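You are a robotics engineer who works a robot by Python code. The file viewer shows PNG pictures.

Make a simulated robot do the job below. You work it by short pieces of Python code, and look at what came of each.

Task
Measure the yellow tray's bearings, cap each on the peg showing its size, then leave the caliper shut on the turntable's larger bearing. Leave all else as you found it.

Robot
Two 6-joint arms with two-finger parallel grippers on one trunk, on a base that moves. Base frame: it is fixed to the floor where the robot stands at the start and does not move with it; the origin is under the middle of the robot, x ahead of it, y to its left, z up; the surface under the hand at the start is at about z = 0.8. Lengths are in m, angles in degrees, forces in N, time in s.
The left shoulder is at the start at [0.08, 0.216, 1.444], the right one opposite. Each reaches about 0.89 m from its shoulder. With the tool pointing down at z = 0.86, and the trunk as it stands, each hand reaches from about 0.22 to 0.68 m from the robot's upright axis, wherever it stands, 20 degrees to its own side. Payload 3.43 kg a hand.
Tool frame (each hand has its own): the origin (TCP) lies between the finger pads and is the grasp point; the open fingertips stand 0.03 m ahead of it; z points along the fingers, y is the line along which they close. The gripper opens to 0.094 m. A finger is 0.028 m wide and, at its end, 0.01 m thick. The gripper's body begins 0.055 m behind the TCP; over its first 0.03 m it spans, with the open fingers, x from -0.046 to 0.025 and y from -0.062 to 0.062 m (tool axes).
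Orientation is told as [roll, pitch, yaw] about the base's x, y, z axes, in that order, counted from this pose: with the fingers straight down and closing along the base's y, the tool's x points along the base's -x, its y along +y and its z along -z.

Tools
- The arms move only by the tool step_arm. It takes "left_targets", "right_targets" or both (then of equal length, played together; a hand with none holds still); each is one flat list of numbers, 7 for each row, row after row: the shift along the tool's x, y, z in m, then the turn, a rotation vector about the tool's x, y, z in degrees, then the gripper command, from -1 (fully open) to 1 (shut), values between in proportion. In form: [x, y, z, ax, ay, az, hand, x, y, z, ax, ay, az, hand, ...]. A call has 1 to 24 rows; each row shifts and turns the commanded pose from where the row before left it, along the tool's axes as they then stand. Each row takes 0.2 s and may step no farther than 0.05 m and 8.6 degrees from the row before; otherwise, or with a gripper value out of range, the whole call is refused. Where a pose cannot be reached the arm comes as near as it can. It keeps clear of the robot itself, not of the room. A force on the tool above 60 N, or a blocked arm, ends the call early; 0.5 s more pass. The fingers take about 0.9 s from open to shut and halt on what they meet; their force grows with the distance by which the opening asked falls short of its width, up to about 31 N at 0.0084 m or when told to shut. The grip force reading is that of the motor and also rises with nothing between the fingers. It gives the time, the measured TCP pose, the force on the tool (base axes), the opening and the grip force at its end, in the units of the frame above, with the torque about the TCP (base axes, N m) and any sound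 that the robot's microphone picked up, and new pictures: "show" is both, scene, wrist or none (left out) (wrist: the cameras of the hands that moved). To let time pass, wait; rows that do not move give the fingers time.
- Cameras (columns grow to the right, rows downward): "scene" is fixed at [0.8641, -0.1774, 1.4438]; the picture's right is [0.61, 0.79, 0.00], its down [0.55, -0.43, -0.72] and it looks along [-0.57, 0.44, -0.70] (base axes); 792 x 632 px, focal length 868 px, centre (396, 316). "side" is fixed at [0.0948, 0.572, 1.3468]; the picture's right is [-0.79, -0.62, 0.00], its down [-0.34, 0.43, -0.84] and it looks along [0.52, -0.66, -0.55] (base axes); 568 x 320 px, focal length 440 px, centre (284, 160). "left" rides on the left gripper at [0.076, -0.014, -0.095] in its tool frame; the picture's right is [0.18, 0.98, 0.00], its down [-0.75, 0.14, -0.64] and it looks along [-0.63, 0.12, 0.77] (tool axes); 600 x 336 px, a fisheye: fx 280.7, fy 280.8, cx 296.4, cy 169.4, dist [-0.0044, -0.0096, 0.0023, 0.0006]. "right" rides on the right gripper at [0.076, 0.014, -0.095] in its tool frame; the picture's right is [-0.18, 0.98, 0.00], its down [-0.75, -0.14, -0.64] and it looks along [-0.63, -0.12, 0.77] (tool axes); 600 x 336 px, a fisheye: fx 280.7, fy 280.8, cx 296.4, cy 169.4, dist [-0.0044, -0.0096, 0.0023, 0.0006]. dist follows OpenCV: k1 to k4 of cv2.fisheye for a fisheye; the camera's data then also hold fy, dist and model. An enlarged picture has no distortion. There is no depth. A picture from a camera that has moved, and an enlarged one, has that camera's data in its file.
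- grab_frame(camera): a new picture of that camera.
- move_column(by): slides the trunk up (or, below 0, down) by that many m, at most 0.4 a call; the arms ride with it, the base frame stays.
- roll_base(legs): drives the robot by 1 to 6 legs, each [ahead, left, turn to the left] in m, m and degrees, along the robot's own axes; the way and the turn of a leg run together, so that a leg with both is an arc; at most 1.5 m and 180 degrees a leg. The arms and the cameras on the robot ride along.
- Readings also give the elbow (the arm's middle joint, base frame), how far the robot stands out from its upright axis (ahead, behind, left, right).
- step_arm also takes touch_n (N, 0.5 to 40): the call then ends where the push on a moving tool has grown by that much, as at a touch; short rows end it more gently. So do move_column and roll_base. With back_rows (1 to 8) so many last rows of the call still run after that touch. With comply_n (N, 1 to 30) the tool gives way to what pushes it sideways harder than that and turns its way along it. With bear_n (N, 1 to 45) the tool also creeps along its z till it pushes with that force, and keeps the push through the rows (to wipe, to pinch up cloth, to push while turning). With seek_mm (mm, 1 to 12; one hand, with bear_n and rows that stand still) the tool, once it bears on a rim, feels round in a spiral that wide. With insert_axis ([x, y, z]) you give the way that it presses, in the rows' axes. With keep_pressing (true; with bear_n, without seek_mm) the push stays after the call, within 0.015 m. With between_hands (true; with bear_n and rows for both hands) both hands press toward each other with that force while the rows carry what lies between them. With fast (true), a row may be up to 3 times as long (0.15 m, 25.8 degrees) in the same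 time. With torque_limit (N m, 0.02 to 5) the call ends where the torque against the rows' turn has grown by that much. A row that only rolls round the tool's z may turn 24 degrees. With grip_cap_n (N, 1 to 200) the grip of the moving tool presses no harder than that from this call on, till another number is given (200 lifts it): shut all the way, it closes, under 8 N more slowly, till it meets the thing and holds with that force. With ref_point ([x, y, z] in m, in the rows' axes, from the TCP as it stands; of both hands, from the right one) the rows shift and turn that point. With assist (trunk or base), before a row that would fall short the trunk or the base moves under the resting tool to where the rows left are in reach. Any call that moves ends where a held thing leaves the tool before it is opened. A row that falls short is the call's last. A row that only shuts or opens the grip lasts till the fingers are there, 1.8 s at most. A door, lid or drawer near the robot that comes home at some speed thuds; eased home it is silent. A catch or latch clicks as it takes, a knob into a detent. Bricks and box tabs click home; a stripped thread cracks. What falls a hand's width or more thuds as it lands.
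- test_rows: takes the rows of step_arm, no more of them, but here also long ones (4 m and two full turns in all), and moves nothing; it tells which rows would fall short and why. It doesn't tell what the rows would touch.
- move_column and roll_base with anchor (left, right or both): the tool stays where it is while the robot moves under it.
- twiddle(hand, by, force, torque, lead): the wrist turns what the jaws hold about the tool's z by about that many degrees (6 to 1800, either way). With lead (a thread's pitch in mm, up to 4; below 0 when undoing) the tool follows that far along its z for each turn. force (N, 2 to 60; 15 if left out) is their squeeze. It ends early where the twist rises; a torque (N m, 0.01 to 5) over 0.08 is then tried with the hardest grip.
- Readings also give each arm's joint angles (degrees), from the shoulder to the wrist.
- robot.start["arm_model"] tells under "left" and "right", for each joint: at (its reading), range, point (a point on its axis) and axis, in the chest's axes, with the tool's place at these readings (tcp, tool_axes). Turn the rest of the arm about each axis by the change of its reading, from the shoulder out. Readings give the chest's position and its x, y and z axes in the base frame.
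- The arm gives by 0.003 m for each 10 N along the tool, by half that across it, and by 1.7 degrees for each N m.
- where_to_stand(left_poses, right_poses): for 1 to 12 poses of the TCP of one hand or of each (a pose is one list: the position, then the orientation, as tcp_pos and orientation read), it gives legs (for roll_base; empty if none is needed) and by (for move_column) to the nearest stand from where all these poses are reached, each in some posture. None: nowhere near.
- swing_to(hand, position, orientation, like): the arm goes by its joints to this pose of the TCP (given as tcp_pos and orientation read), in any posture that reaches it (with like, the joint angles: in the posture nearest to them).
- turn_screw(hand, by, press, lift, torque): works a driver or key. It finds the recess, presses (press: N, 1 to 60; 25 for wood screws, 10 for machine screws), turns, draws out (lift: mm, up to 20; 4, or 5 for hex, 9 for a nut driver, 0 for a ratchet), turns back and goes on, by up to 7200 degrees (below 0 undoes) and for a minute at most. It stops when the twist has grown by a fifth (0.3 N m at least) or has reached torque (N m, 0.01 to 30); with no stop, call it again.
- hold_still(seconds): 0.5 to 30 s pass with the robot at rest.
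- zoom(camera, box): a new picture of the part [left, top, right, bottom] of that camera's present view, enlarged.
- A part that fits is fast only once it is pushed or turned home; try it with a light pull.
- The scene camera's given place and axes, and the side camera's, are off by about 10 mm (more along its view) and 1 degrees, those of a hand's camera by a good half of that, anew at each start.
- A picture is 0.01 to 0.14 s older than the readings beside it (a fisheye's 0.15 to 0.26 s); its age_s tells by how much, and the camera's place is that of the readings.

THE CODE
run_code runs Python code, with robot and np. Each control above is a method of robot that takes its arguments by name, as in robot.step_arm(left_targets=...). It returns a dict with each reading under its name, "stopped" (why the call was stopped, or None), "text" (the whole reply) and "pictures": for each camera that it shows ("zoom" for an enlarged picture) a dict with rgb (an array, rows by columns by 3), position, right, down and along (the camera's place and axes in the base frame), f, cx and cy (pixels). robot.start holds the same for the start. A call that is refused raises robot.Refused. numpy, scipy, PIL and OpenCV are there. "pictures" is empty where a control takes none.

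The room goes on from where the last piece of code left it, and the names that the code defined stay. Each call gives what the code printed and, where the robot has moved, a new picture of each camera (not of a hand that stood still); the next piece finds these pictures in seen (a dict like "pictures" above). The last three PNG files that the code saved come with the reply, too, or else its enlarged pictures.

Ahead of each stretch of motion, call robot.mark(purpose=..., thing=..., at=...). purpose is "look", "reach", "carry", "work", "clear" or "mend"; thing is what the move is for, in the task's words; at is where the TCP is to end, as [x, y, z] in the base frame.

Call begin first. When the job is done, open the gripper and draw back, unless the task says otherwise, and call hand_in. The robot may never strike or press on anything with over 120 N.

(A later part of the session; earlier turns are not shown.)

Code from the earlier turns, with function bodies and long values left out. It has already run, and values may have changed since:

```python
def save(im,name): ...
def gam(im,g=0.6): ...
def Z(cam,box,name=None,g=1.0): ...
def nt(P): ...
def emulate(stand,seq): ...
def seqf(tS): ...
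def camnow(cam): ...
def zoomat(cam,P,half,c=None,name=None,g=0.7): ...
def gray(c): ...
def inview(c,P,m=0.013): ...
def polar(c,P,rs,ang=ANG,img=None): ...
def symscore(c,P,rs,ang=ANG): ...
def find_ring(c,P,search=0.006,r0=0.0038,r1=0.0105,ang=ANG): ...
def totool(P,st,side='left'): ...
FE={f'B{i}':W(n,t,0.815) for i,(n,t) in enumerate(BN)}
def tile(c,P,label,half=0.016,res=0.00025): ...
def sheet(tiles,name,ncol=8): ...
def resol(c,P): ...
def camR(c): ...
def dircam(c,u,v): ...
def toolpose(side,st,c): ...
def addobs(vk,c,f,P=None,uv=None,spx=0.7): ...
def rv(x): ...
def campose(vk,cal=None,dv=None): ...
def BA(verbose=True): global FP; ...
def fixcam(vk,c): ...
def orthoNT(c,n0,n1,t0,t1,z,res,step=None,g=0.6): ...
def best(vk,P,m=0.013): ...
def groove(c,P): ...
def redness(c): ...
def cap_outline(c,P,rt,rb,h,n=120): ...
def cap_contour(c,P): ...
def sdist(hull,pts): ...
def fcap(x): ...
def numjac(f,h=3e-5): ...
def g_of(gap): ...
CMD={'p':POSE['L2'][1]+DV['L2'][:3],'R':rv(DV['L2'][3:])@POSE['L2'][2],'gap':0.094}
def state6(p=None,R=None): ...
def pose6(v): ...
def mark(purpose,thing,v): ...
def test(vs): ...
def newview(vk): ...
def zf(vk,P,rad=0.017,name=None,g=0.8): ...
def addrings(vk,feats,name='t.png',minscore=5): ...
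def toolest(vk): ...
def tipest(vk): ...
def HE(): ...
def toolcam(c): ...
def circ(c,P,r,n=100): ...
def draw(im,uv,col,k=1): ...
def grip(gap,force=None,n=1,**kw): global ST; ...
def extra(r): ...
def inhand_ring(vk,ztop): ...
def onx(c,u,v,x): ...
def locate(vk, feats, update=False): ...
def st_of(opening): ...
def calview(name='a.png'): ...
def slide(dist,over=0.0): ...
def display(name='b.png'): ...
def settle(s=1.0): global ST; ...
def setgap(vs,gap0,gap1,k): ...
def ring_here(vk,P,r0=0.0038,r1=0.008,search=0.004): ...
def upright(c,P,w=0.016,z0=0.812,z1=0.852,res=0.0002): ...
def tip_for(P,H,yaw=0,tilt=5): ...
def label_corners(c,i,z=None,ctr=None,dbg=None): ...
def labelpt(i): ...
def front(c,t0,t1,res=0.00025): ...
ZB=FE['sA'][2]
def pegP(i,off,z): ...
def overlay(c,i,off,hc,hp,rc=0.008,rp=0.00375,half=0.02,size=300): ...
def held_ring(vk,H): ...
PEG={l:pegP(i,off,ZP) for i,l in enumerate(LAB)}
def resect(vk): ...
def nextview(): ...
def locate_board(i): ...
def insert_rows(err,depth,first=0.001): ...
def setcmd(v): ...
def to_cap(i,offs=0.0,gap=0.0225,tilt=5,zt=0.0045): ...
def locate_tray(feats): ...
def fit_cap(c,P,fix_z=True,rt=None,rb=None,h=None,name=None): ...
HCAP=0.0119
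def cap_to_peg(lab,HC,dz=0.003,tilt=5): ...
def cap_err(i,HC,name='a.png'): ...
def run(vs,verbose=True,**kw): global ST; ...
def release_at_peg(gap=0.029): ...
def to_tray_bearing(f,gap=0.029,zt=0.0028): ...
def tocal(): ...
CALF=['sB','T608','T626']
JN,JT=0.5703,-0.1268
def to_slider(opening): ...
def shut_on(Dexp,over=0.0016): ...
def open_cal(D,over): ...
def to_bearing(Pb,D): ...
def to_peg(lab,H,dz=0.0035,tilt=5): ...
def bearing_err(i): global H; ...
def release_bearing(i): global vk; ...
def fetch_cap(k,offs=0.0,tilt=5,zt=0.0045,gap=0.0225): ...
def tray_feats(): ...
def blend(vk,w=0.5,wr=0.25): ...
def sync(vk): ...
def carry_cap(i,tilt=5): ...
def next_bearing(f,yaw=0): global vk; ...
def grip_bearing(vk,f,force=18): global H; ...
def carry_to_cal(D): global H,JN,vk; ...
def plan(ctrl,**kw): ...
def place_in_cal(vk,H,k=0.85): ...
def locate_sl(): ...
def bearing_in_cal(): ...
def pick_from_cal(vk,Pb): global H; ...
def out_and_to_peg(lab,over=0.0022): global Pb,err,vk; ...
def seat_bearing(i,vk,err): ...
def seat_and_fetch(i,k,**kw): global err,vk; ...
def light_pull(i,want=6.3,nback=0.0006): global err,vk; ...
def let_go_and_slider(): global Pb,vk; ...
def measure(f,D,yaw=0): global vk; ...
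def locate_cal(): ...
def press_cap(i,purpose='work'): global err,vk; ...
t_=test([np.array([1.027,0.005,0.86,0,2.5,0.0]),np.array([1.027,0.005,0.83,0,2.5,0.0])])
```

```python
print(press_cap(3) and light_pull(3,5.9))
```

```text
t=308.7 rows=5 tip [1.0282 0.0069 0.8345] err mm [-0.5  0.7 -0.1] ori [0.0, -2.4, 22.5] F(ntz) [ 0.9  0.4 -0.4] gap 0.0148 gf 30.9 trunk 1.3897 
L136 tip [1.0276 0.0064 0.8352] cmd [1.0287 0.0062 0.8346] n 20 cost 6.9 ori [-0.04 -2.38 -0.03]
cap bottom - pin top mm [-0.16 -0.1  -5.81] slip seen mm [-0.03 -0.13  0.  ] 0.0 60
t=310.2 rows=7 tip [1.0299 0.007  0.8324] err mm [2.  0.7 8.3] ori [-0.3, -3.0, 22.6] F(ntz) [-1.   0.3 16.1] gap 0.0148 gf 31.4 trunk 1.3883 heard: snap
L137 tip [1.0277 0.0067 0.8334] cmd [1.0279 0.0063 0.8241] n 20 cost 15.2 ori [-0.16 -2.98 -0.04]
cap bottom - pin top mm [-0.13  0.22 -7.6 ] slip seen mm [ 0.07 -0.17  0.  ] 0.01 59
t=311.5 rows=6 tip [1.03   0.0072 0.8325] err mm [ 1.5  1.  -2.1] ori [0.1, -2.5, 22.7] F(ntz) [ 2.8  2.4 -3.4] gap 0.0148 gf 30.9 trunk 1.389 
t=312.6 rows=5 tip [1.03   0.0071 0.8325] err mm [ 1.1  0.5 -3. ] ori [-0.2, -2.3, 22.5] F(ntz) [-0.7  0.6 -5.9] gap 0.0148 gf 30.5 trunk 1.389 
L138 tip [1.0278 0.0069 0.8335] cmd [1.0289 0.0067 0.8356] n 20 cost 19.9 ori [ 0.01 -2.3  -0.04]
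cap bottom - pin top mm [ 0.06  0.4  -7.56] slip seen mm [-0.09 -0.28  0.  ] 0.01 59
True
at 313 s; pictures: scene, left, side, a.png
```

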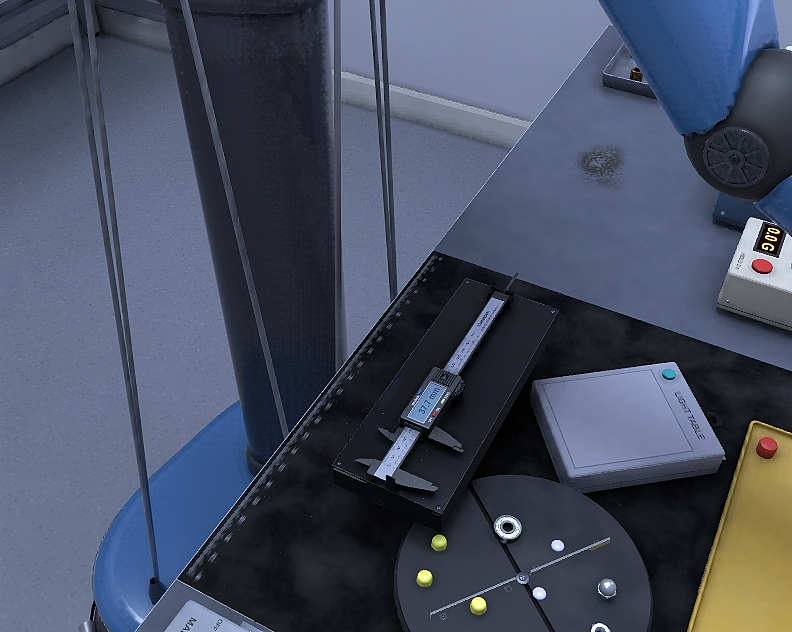

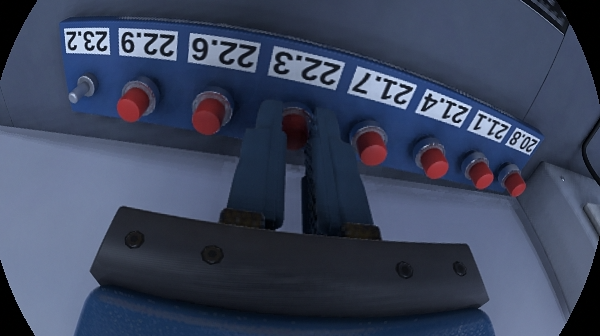

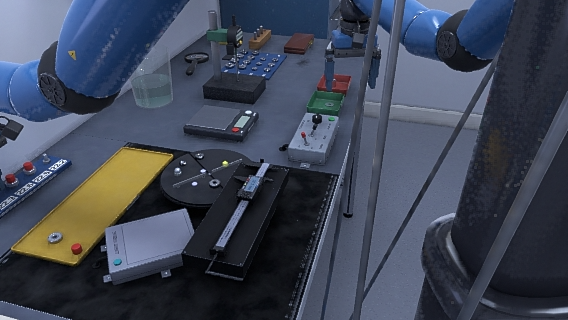

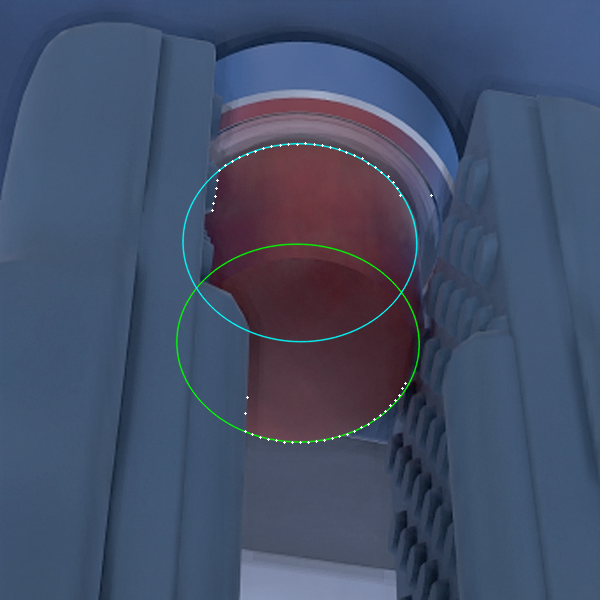

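```python
print(CALF, {k:np.round(nt(FE[k]),4) for k in ['B7','C6','T608','T626','sA','sB']})
```

```text
['sB', 'T608', 'T626'] {'B7': array([0.8532, 0.0593, 0.8103]), 'C6': array([0.798 , 0.0734, 0.8152]), 'T608': array([ 0.632 , -0.1265,  0.8384]), 'T626': array([ 0.7014, -0.2083,  0.8374]), 'sA': array([ 0.5852, -0.156 ,  0.8715]), 'sB': array([ 0.4983, -0.1561,  0.8715])}
at 313 s; pictures: none, as the robot has not moved
```

```python
def virt(v,fn):
    sv=(CMD['p'].copy(),CMD['R'].copy(),CMD['gap'])
    q=pose6(v); CMD['p'],CMD['R']=q[0],q[1]; CMD['gap']=v[5]
    try: return fn()
    finally: CMD['p'],CMD['R'],CMD['gap']=sv
JN=0.5443+0.0020+0.0108+(0.0232+0.0040)/2
def tocal():
    v=state6()
    return plan([(v[0],v[1],0.86,v[3],5,0),(0.5*(v[0]+0.62)+0.02,0.5*(v[1]+JT)-0.03,0.905,(v[3]-90)/2,6,0),(0.61,JT,0.905,-90,5,0),(JN,JT,0.90,-90,5,0),(JN,JT,ZB+0.0155,-90,5,0)])
v0=np.array([0.8532,0.0593,0.8055,0,5,0])
vs=virt(v0,tocal); print(len(vs)); print(np.round(np.array(vs),3))
print(test([np.array([1.03,0.007,0.86,0,5,0]),np.array([0.8532,0.0593,0.85,0,5,0]),v0]+vs[:-2]))
```

```text
17
[[  0.852   0.058   0.821  -0.48    5.011   0.   ]
 [  0.842   0.045   0.85   -5.181   5.115   0.   ]
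 [  0.825   0.024   0.87  -12.935   5.287   0.   ]
 [  0.809   0.003   0.881 -20.689   5.46    0.   ]
 [  0.792  -0.018   0.888 -28.443   5.615   0.   ]
 [  0.773  -0.037   0.894 -36.198   5.712   0.   ]
 [  0.753  -0.054   0.899 -43.954   5.749   0.   ]
 [  0.732  -0.069   0.902 -51.709   5.728   0.   ]
 [  0.709  -0.083   0.904 -59.465   5.647   0.   ]
 [  0.684  -0.095   0.905 -67.219   5.506   0.   ]
 [  0.658  -0.106   0.905 -74.973   5.334   0.   ]
 [  0.63   -0.117   0.905 -82.727   5.162   0.   ]
 [  0.597  -0.126   0.903 -89.528   5.01    0.   ]
 [  0.574  -0.127   0.896 -90.      5.      0.   ]
 [  0.571  -0.127   0.887 -90.      5.      0.   ]
 [  0.571  -0.127   0.887 -90.      5.      0.   ]
 [  0.571  -0.127   0.887 -90.      5.      0.   ]]
every row is in reach
at 313 s; pictures: scene, side
```

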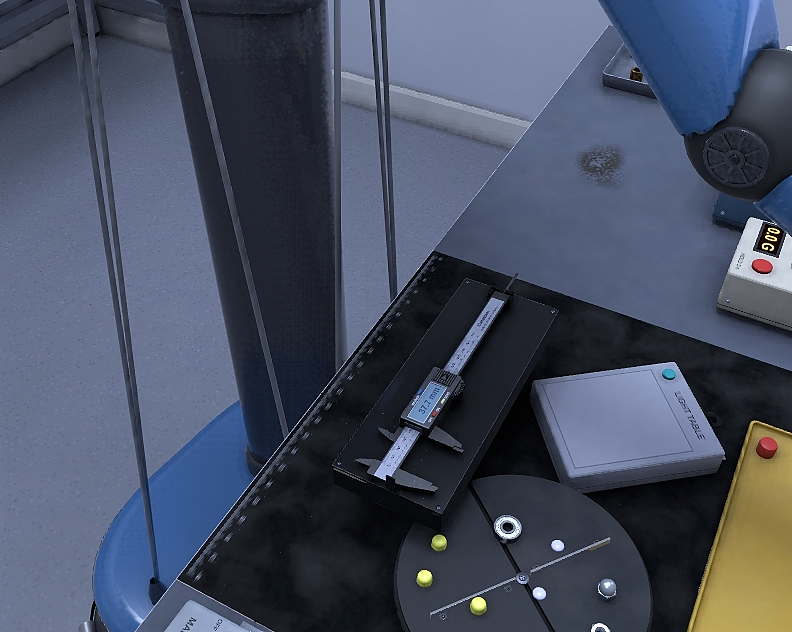

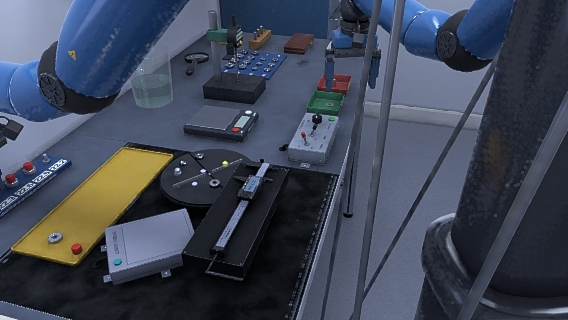

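```python
print(measure('B7',0.0232))
```

```text
t=314.6 grip tip [1.0287 0.0064 0.8345] F [-0.4  0.5 -0.3] gap 0.0286 gf 0.1 stop None 
after release
L139 tip [1.0283 0.0066 0.8344] cmd [1.0289 0.0067 0.8356] n 20 cost 8.6 ori [ 0.08 -2.37 -0.01]
t=317.1 rows=11 tip [0.8536 0.0599 0.8064] err mm [0.4 0.5 0.1] ori [-0.1, -4.9, 22.7] F(ntz) [0.2 1.2 0. ] gap 0.0286 gf 0.1 trunk 1.3882 
no view T608
no view T626
L140 tip [0.8539 0.0598 0.8063] cmd [0.8532 0.0593 0.8063] n 1 cost 0.8 ori [-0.13 -4.95  0.02]
tip - bearing mm [0.8 0.5 3.1]
t=318.1 grip tip [0.8542 0.0609 0.8065] F [-0.6  0.4  1.2] gap 0.0224 gf 16.8 stop None 
no view T608
no view T626
L141 tip [0.8543 0.0606 0.8072] cmd [0.8532 0.0593 0.8063] n 0 cost 0.0 ori [-0.09 -5.   -0.04]
in hand [ 0.0001 -0.0002  0.0269] [0.8539 0.0604 0.8103] 4.0
t=321.6 rows=17 tip [ 0.5695 -0.1276  0.8885] err mm [-1.2 -0.8  1.5] ori [0.0, -5.2, -67.2] F(ntz) [-0.3  0.1 -0.5] gap 0.0224 gf 15.6 trunk 1.3882 
L142 tip [ 0.5709 -0.127   0.8888] cmd [ 0.5707 -0.1268  0.887 ] n 4 cost 3.6 ori [  0.02  -5.29 -89.88]
[ 0.    -0.     0.027] [ 0.5709 -0.1267  0.8918] JN 0.5707
t=323.0 rows=6 tip [ 0.5707 -0.1258  0.8744] err mm [0.2 0.5 0.6] ori [0.0, -5.3, -67.2] F(ntz) [0.3 0.1 2.7] gap 0.0224 gf 16.0 trunk 1.3883 
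L143 tip [ 0.5702 -0.1261  0.8754] cmd [ 0.5705 -0.1264  0.8738] n 4 cost 1.4 ori [  0.05  -5.3  -89.85]
bearing bottom over block mm -0.1 centre [ 0.5701 -0.1258  0.8785]
t=323.9 rows=2 tip [ 0.5701 -0.1271  0.8735] err mm [-0.2 -0.9 -1.3] ori [-0.1, -5.3, -67.2] F(ntz) [ 0.  -0.2 -0.3] gap 0.0274 gf 0.0 trunk 1.3882 
bearing [ 0.57   -0.126   0.8785] 5.8
t=325.8 rows=9 tip [ 0.5385 -0.0849  0.8825] err mm [ 0.9 -1.4  0.2] ori [-0.1, -5.2, -67.2] F(ntz) [0.5 0.8 0. ] gap 0.0343 gf 0.0 trunk 1.3882 
L144 tip [ 0.5392 -0.0838  0.883 ] cmd [ 0.5376 -0.0835  0.8823] n 2 cost 0.9 ori [ -0.05  -5.22 -89.88]
False
at 326 s; pictures: scene, left, side, c.png, t.png, a.png
```

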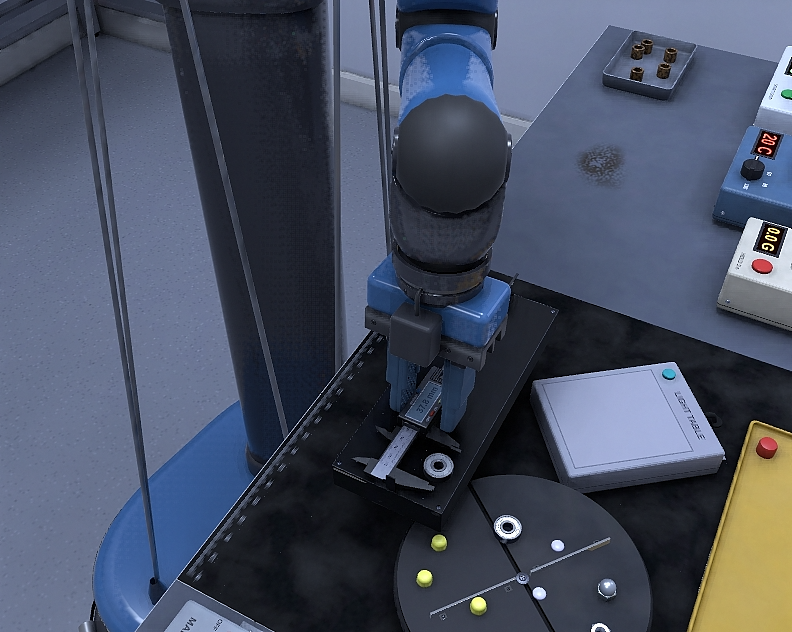

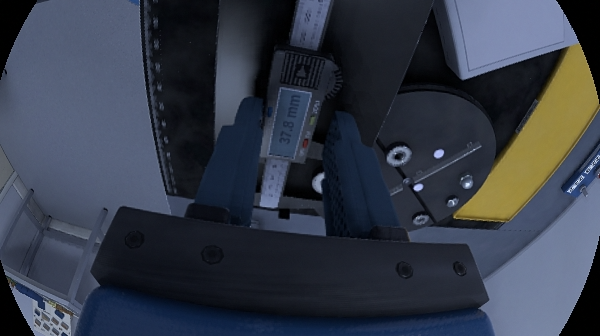

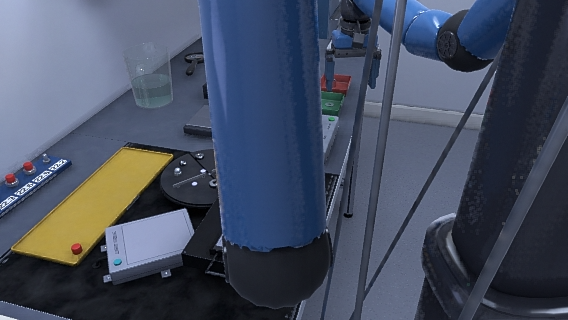

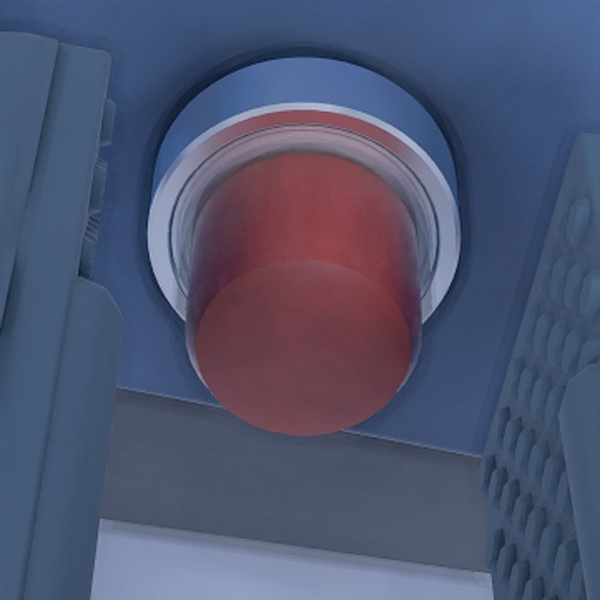

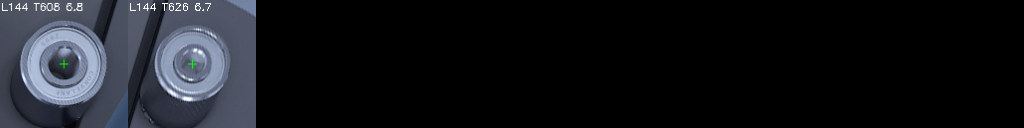

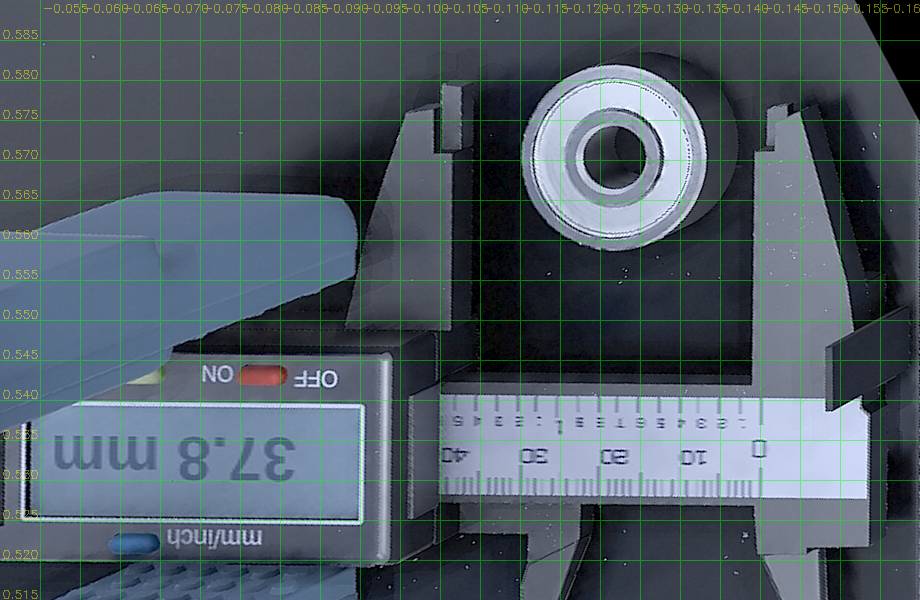

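```python
OPENING=0.0378
v=state6(); e=v.copy(); e[1]-=OPENING-0.0232; e[0]-=0.0009
mark('work',"the caliper, shut on the bearing",e)
v[0]-=0.0009; v2=v.copy(); v2[5]=0
r=run([v,v2],grip_cap_n=10)
vs=slide(-(OPENING-0.0232),0.0022); r=run(vs,touch_n=9); settle(0.8)
calview(); display()
```

```text
t=327.1 rows=2 tip [ 0.5375 -0.0847  0.8822] err mm [ 0.8 -1.2 -0.1] ori [-0.2, -5.2, -67.1] F(ntz) [-0.4 -0.6  0.6] gap 0.0264 gf 8.6 trunk 1.3883 
t=328.5 rows=6 tip [ 0.5378 -0.0998  0.8807] err mm [ 1.1  0.5 -1.6] ori [-0.2, -5.0, -67.0] F(ntz) [1.  4.4 0.7] gap 0.0264 gf 8.5 trunk 1.3882 
F mean [0.47 3.71 1.3 ]
at 329 s; pictures: scene, left, side, a.png, b.png
```

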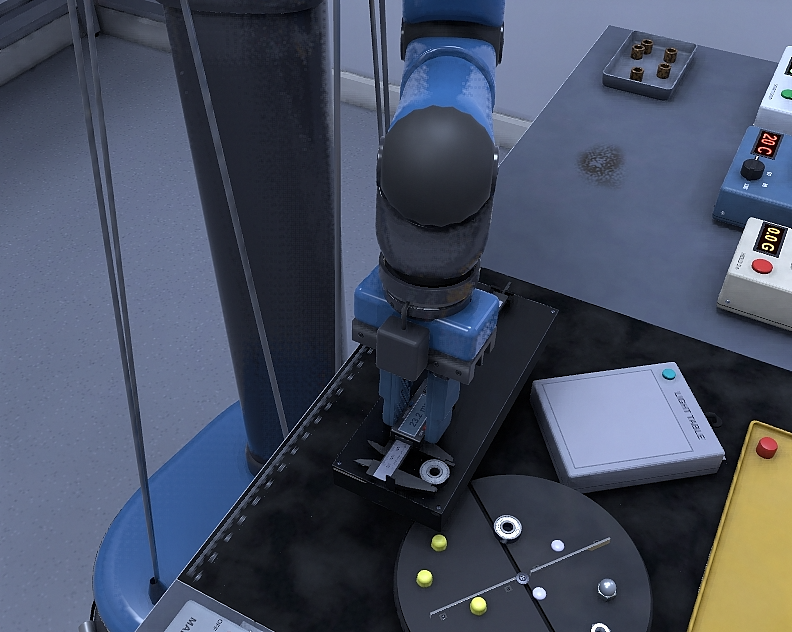

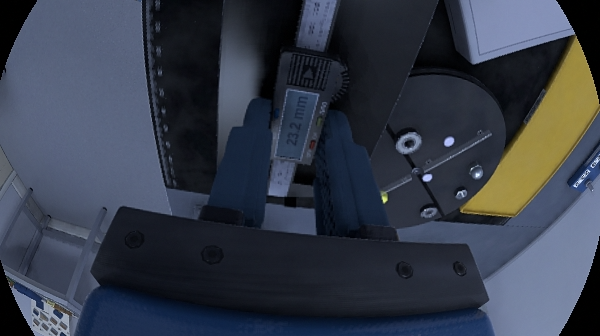

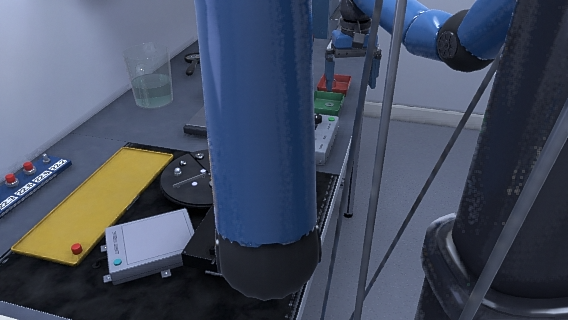

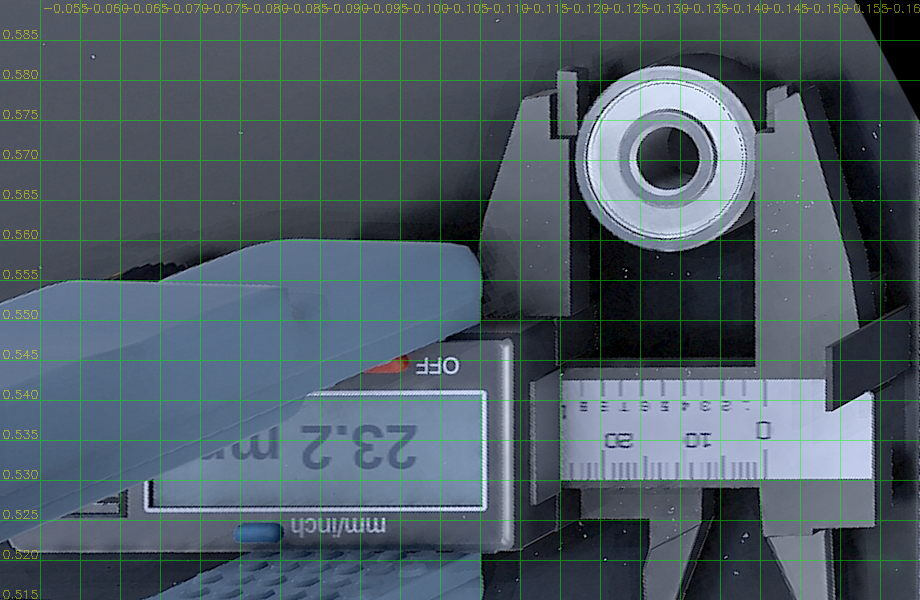

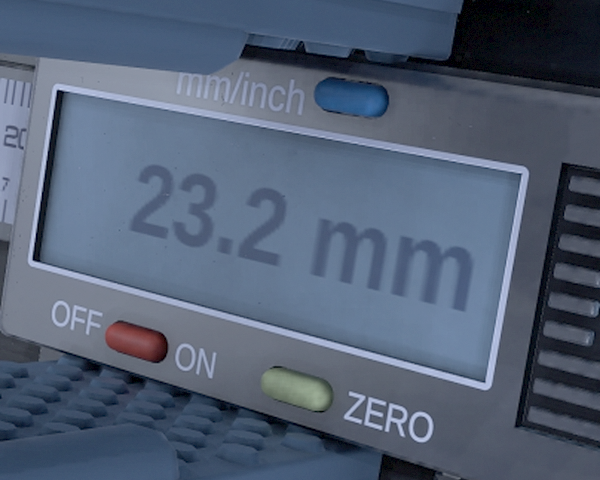

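```python
print(out_and_to_peg('23.2'))
```

```text
t=330.4 rows=4 tip [ 0.5364 -0.085   0.8828] err mm [-0.3 -1.3  0.5] ori [-0.1, -5.3, -67.1] F(ntz) [ 0.7 -0.1  1.1] gap 0.0263 gf 8.6 trunk 1.3882 
t=331.1 grip tip [ 0.5366 -0.085   0.8825] F [0.5 0.4 0. ] gap 0.0312 gf 0.0 stop None 
bearing [ 0.5698 -0.132   0.8785] 8.6
t=333.0 rows=9 tip [ 0.5688 -0.1268  0.8837] err mm [-1.3  0.2 -1.3] ori [-0.2, -5.1, -67.2] F(ntz) [-0.2 -0.1 -0.6] gap 0.0273 gf 0.1 trunk 1.3882 
L145 tip [ 0.5691 -0.1265  0.8848] cmd [ 0.5701 -0.127   0.885 ] n 4 cost 1.0 ori [ -0.09  -5.18 -89.85]
t=334.2 rows=5 tip [ 0.5717 -0.127   0.8754] err mm [0.9 0.4 1.2] ori [-0.1, -5.2, -67.1] F(ntz) [ 0.6 -0.   0. ] gap 0.0273 gf 0.1 trunk 1.3882 
L146 tip [ 0.5708 -0.1271  0.875 ] cmd [ 0.5708 -0.1274  0.8742] n 4 cost 2.2 ori [ -0.07  -5.28 -89.83]
t=335.4 rows=2 tip [ 0.57   -0.1274  0.873 ] err mm [-0.8  0.  -0.3] ori [0.0, -5.1, -67.1] F(ntz) [0.3 0.7 0.5] gap 0.0224 gf 18.1 trunk 1.3882 
L147 tip [ 0.57   -0.127   0.8736] cmd [ 0.5708 -0.1274  0.8733] n 4 cost 0.7 ori [  0.07  -5.22 -89.8 ]
in hand [-0.005  -0.0001  0.0255] [ 0.5699 -0.1316  0.8785] 4.0
t=339.1 rows=18 tip [ 1.0188 -0.129   0.8389] err mm [-0.3 -0.9 -1.1] ori [-0.1, -5.0, 22.6] F(ntz) [ 0.5 -0.8 -0.2] gap 0.0224 gf 18.0 trunk 1.3883 
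L148 tip [ 1.0166 -0.13    0.8384] cmd [ 1.0191 -0.1281  0.84  ] n 12 cost 10.6 ori [-0.04 -4.93 -0.09]
bearing bottom - pin top mm [-2.43 -1.93  1.91] [-0.005  -0.0001  0.0255] 3.6
True
at 339 s; pictures: scene, left, side, c.png, t.png, a.png
```

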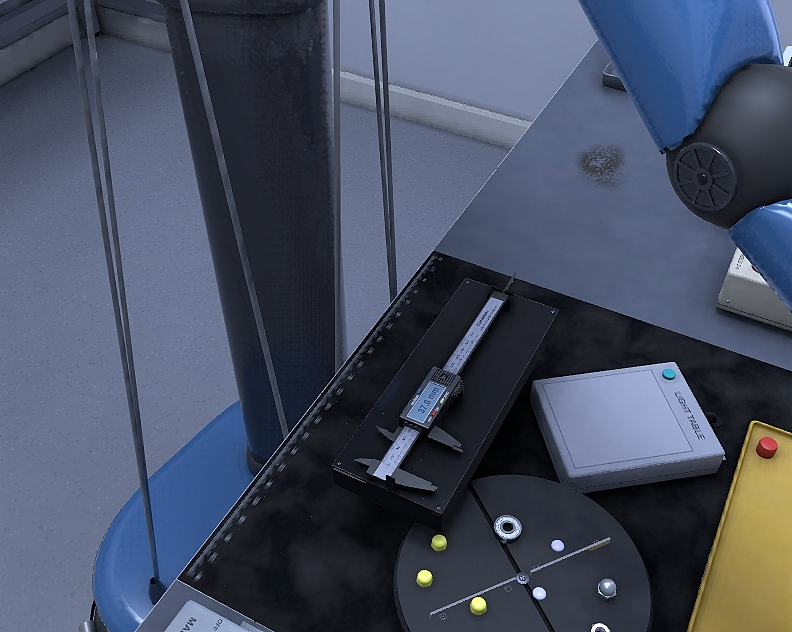

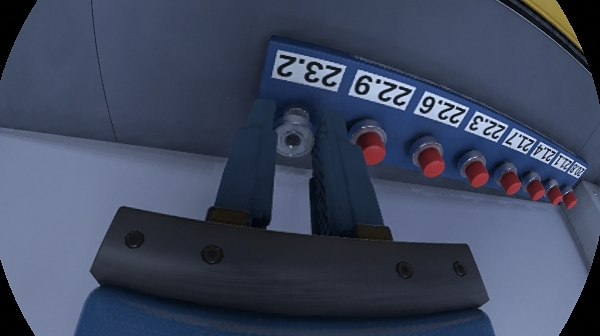

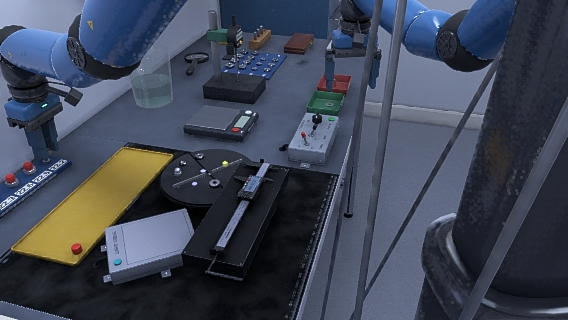

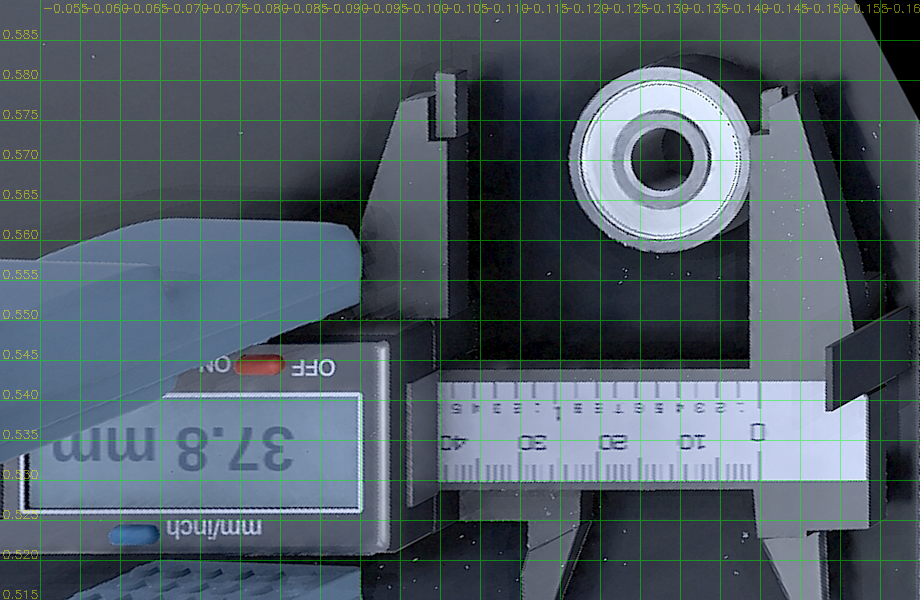

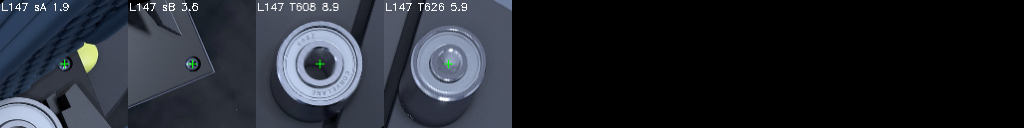

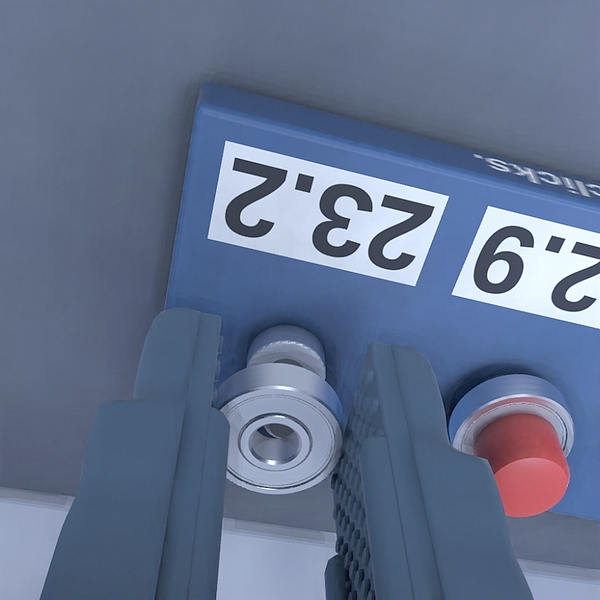

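```python
OPENING=0.0378
print(seat_and_fetch(0,6,offs=-0.001))
```

```text
t=340.0 rows=4 tip [ 1.0207 -0.1268  0.8365] err mm [-0.5 -0.4 -3.2] ori [-0.1, -4.9, 22.6] F(ntz) [ 1.1 -1.3 -0.3] gap 0.0224 gf 18.0 trunk 1.3882 
L149 tip [ 1.0203 -0.128   0.8381] cmd [ 1.0212 -0.1264  0.8397] n 12 cost 4.2 ori [-0.05 -4.98 -0.1 ]
bearing bottom - pin top mm [1.26 0.08 1.54] [-0.005  -0.0001  0.0255] 3.6
t=342.0 rows=9 tip [ 1.0211 -0.1285  0.8233] err mm [ 0.9 -2.   0.2] ori [-0.1, -4.9, 22.4] F(ntz) [ 0.5 -1.6  0. ] gap 0.0224 gf 17.9 trunk 1.3882 
L150 tip [ 1.019  -0.1278  0.8233] cmd [ 1.0202 -0.1264  0.8231] n 12 cost 9.5 ori [-0.08 -4.93 -0.13]
bearing bottom - pin top mm [  0.01   0.25 -13.26] [-0.005  -0.0001  0.0255] 2.9
left to the collar mm 1.5
t=343.0 grip tip [ 1.0214 -0.1285  0.8229] F [1.4 0.6 0.5] gap 0.0291 gf 0.2 stop None 
L151 tip [ 1.0193 -0.1277  0.8219] cmd [ 1.0202 -0.1264  0.8231] n 6 cost 9.0 ori [-0.13 -4.98 -0.12]
t=346.0 rows=13 tip [0.7992 0.075  0.8069] err mm [ 0.2  1.6 -0.9] ori [0.2, -4.9, 22.5] F(ntz) [-0.6 -0.6 -0.2] gap 0.0226 gf 0.0 trunk 1.3882 
no view T608
no view T626
L152 tip [0.7997 0.0747 0.8073] cmd [0.799  0.0734 0.8078] n 0 cost 0.0 ori [ 0.25 -4.94 -0.23]
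tip - cap mm [1.7 1.3 3.9]
t=346.8 grip tip [0.7994 0.0749 0.8065] F [-1.1 -0.7 -0.7] gap 0.0152 gf 31.3 stop None 
no view T608
no view T626
L153 tip [0.8    0.0746 0.8069] cmd [0.799  0.0734 0.8078] n 0 cost 0.0 ori [ 0.26 -4.93 -0.23]
cap [0.7978 0.0744 0.8153] 0.02 63 in hand [ 0.0015 -0.0002  0.0215]
t=349.6 rows=13 tip [ 1.0265 -0.1307  0.8405] err mm [ 0.5 -2.6 -0.4] ori [0.0, -4.9, 22.6] F(ntz) [0.6 0.1 0.2] gap 0.0151 gf 31.1 trunk 1.3882 
L154 tip [ 1.0261 -0.1309  0.8417] cmd [ 1.0259 -0.128   0.8409] n 12 cost 3.9 ori [ 0.08 -4.95 -0.07]
cap bottom - pin top mm [ 0.2  -2.87  3.78] slip seen mm [0.08 0.01 0.  ] -0.03 62
True
at 350 s; pictures: scene, left, side, c.png, b.png, a.png
```

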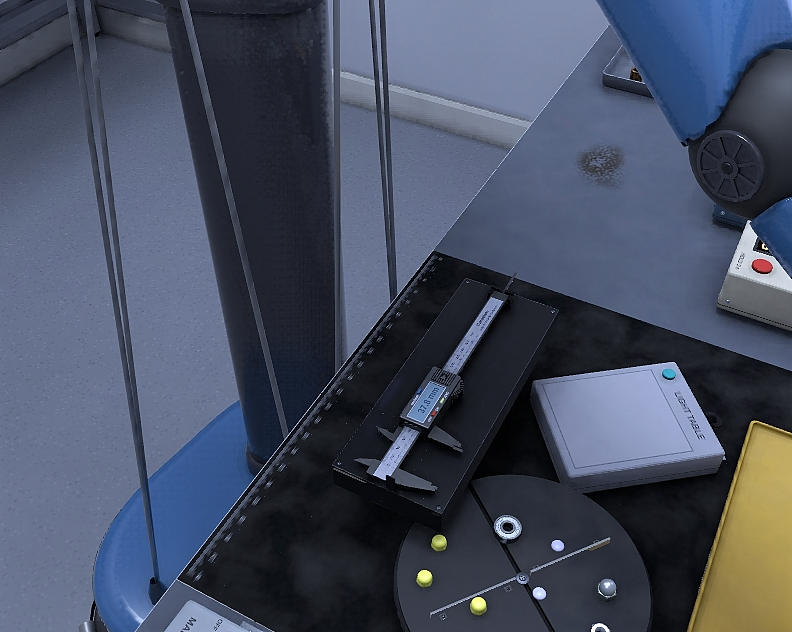

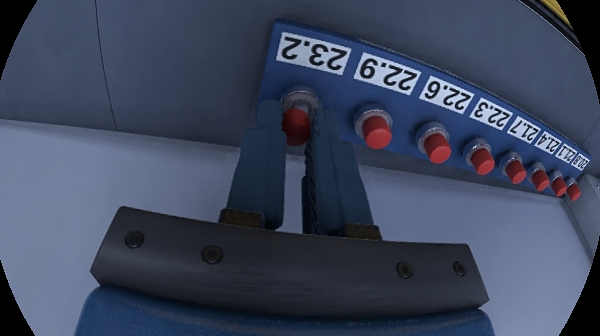

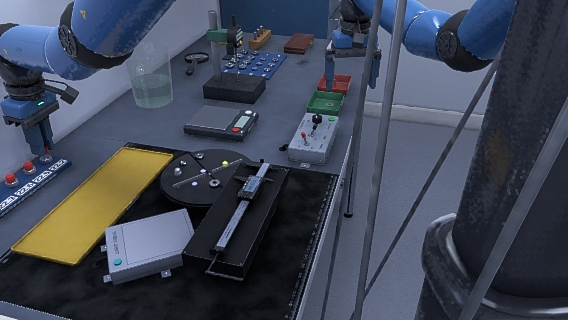

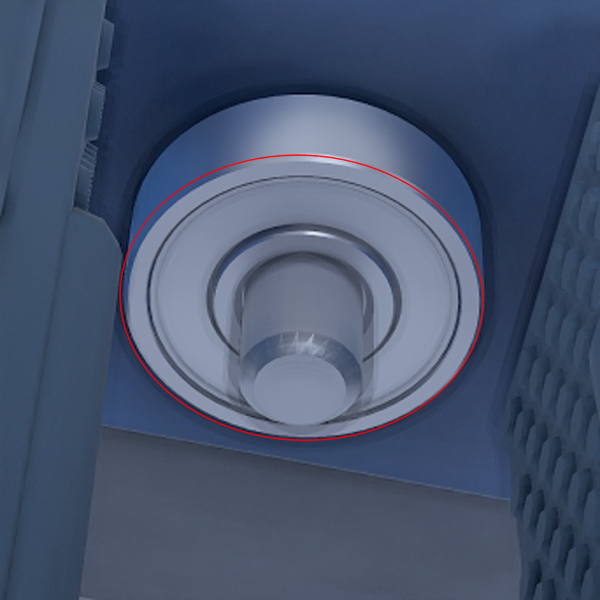

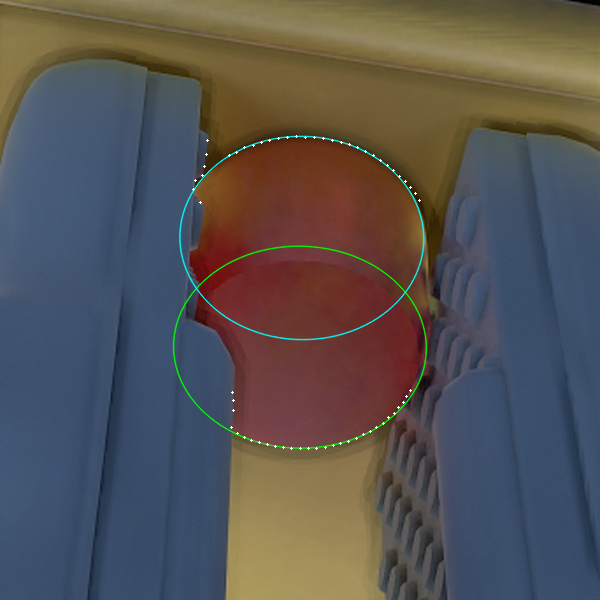

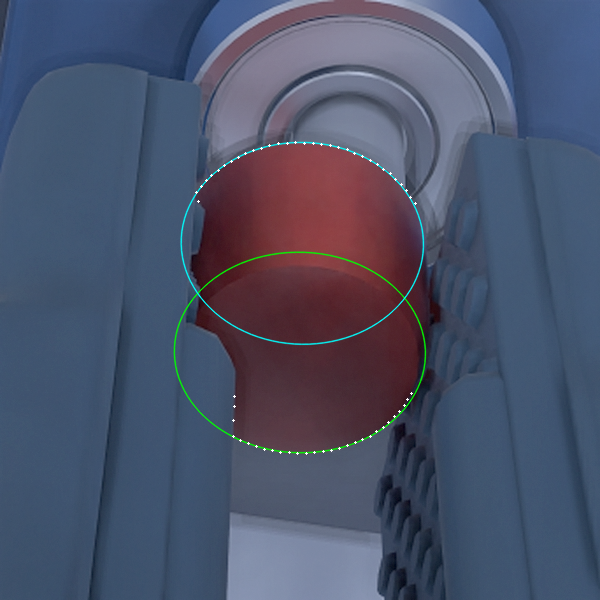

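```python
print(press_cap(0) and light_pull(0,5.9))
```

```text
t=350.6 rows=4 tip [ 1.0267 -0.1272  0.8383] err mm [ 0.9 -0.9 -0.6] ori [0.0, -4.9, 22.6] F(ntz) [ 0.4 -0.1  0.2] gap 0.0151 gf 30.9 trunk 1.3882 
L155 tip [ 1.0261 -0.1286  0.8395] cmd [ 1.0258 -0.1263  0.839 ] n 12 cost 11.9 ori [ 0.07 -4.95 -0.09]
cap bottom - pin top mm [ 0.24 -0.57  1.52] slip seen mm [0.08 0.02 0.  ] -0.02 62
t=352.0 rows=5 tip [ 1.0253 -0.1278  0.8319] err mm [-0.3 -1.9  0.5] ori [0.0, -5.0, 22.6] F(ntz) [ 1.1 -1.   0.3] gap 0.0151 gf 31.0 trunk 1.3882 
L156 tip [ 1.0254 -0.1276  0.8337] cmd [ 1.0256 -0.1258  0.8314] n 12 cost 10.1 ori [ 0.02 -4.97 -0.09]
cap bottom - pin top mm [-0.49  0.43 -4.18] slip seen mm [0.08 0.   0.  ] -0.01 62
t=353.7 rows=8 tip [ 1.0271 -0.1274  0.8305] err mm [ 2.  -1.3 10.6] ori [-0.1, -5.3, 22.6] F(ntz) [-2.8 -0.7 16.7] gap 0.0151 gf 31.0 trunk 1.389 heard: snap
L157 tip [ 1.0256 -0.128   0.8305] cmd [ 1.0251 -0.1261  0.8199] n 6 cost 12.0 ori [-0.12 -5.25 -0.06]
cap bottom - pin top mm [-0.32  0.05 -7.49] slip seen mm [ 0.11 -0.01  0.  ] -0.02 62
t=355.0 rows=6 tip [ 1.027  -0.1275  0.8305] err mm [ 1.3 -1.4 -0.3] ori [-0.2, -5.0, 22.6] F(ntz) [ 1.2 -2.7 -2.9] gap 0.0151 gf 30.8 trunk 1.3882 
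t=356.1 rows=5 tip [ 1.0263 -0.1273  0.8305] err mm [ 0.3 -0.9 -1.4] ori [0.0, -4.8, 22.5] F(ntz) [ 0.2 -2.7 -3.4] gap 0.0151 gf 31.3 trunk 1.3882 
t=357.2 rows=5 tip [ 1.0265 -0.1271  0.8305] err mm [ 0.5 -0.2 -2.3] ori [0.1, -4.8, 22.6] F(ntz) [-0.6  0.1 -5.5] gap 0.0151 gf 30.8 trunk 1.3882 
L158 tip [ 1.0257 -0.128   0.8304] cmd [ 1.026  -0.1269  0.8328] n 12 cost 5.6 ori [ 0.11 -4.9   0.03]
cap bottom - pin top mm [-0.22  0.03 -7.57] slip seen mm [0.09 0.01 0.  ] -0.01 62
True
at 357 s; pictures: scene, left, side, a.png
```

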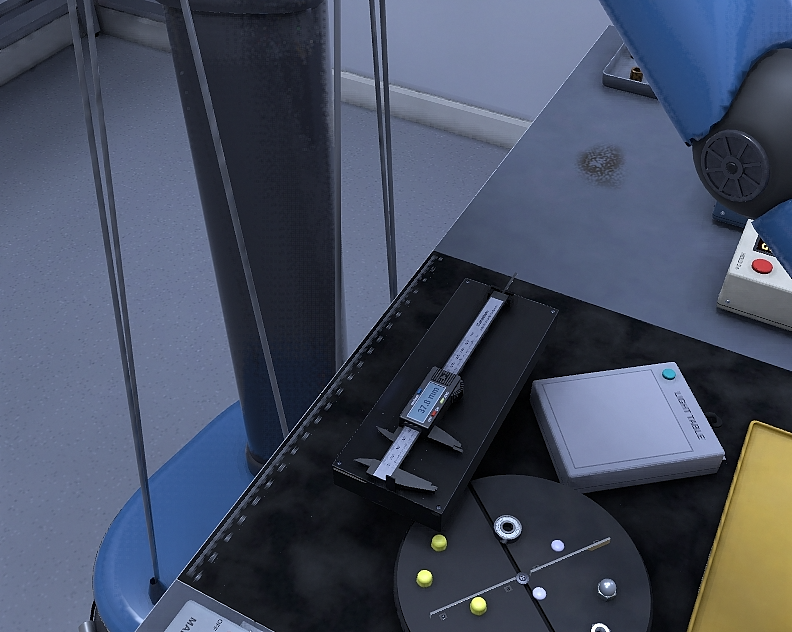

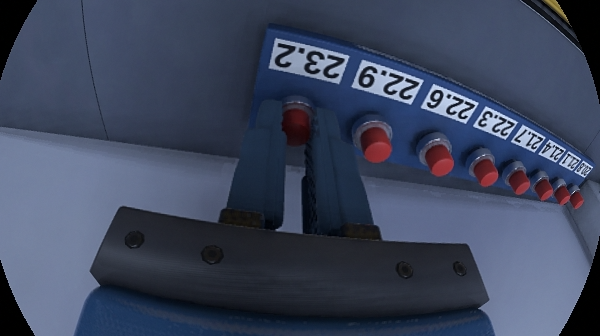

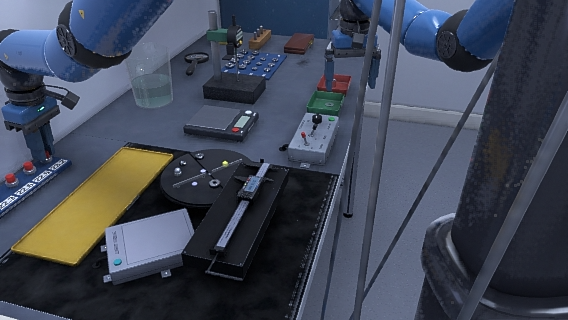

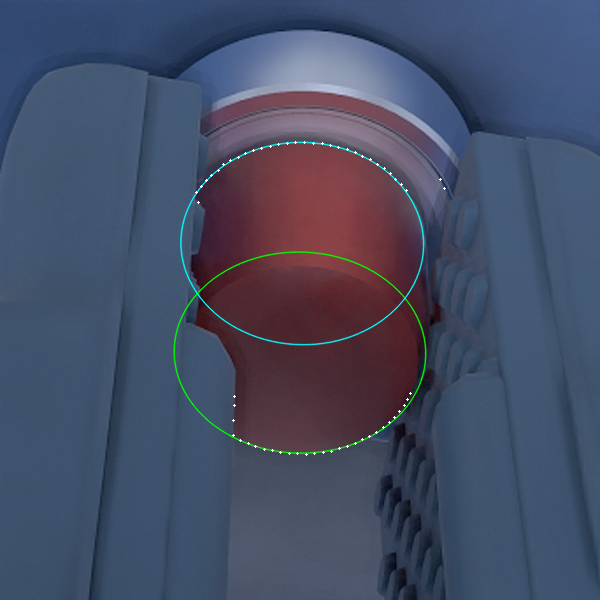

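```python
z=Z('scene',[385,455,665,632],'a.png',0.7); c=fixcam('SC0',z)
save(gam(orthoNT(c,0.57,0.72,-0.23,-0.07,0.8314,0.0002,0.01),0.7),'b.png')
z=Z('scene',[450,470,580,590],'c.png',0.6)
```

```text
at 357 s; pictures: a.png, b.png, c.png
```

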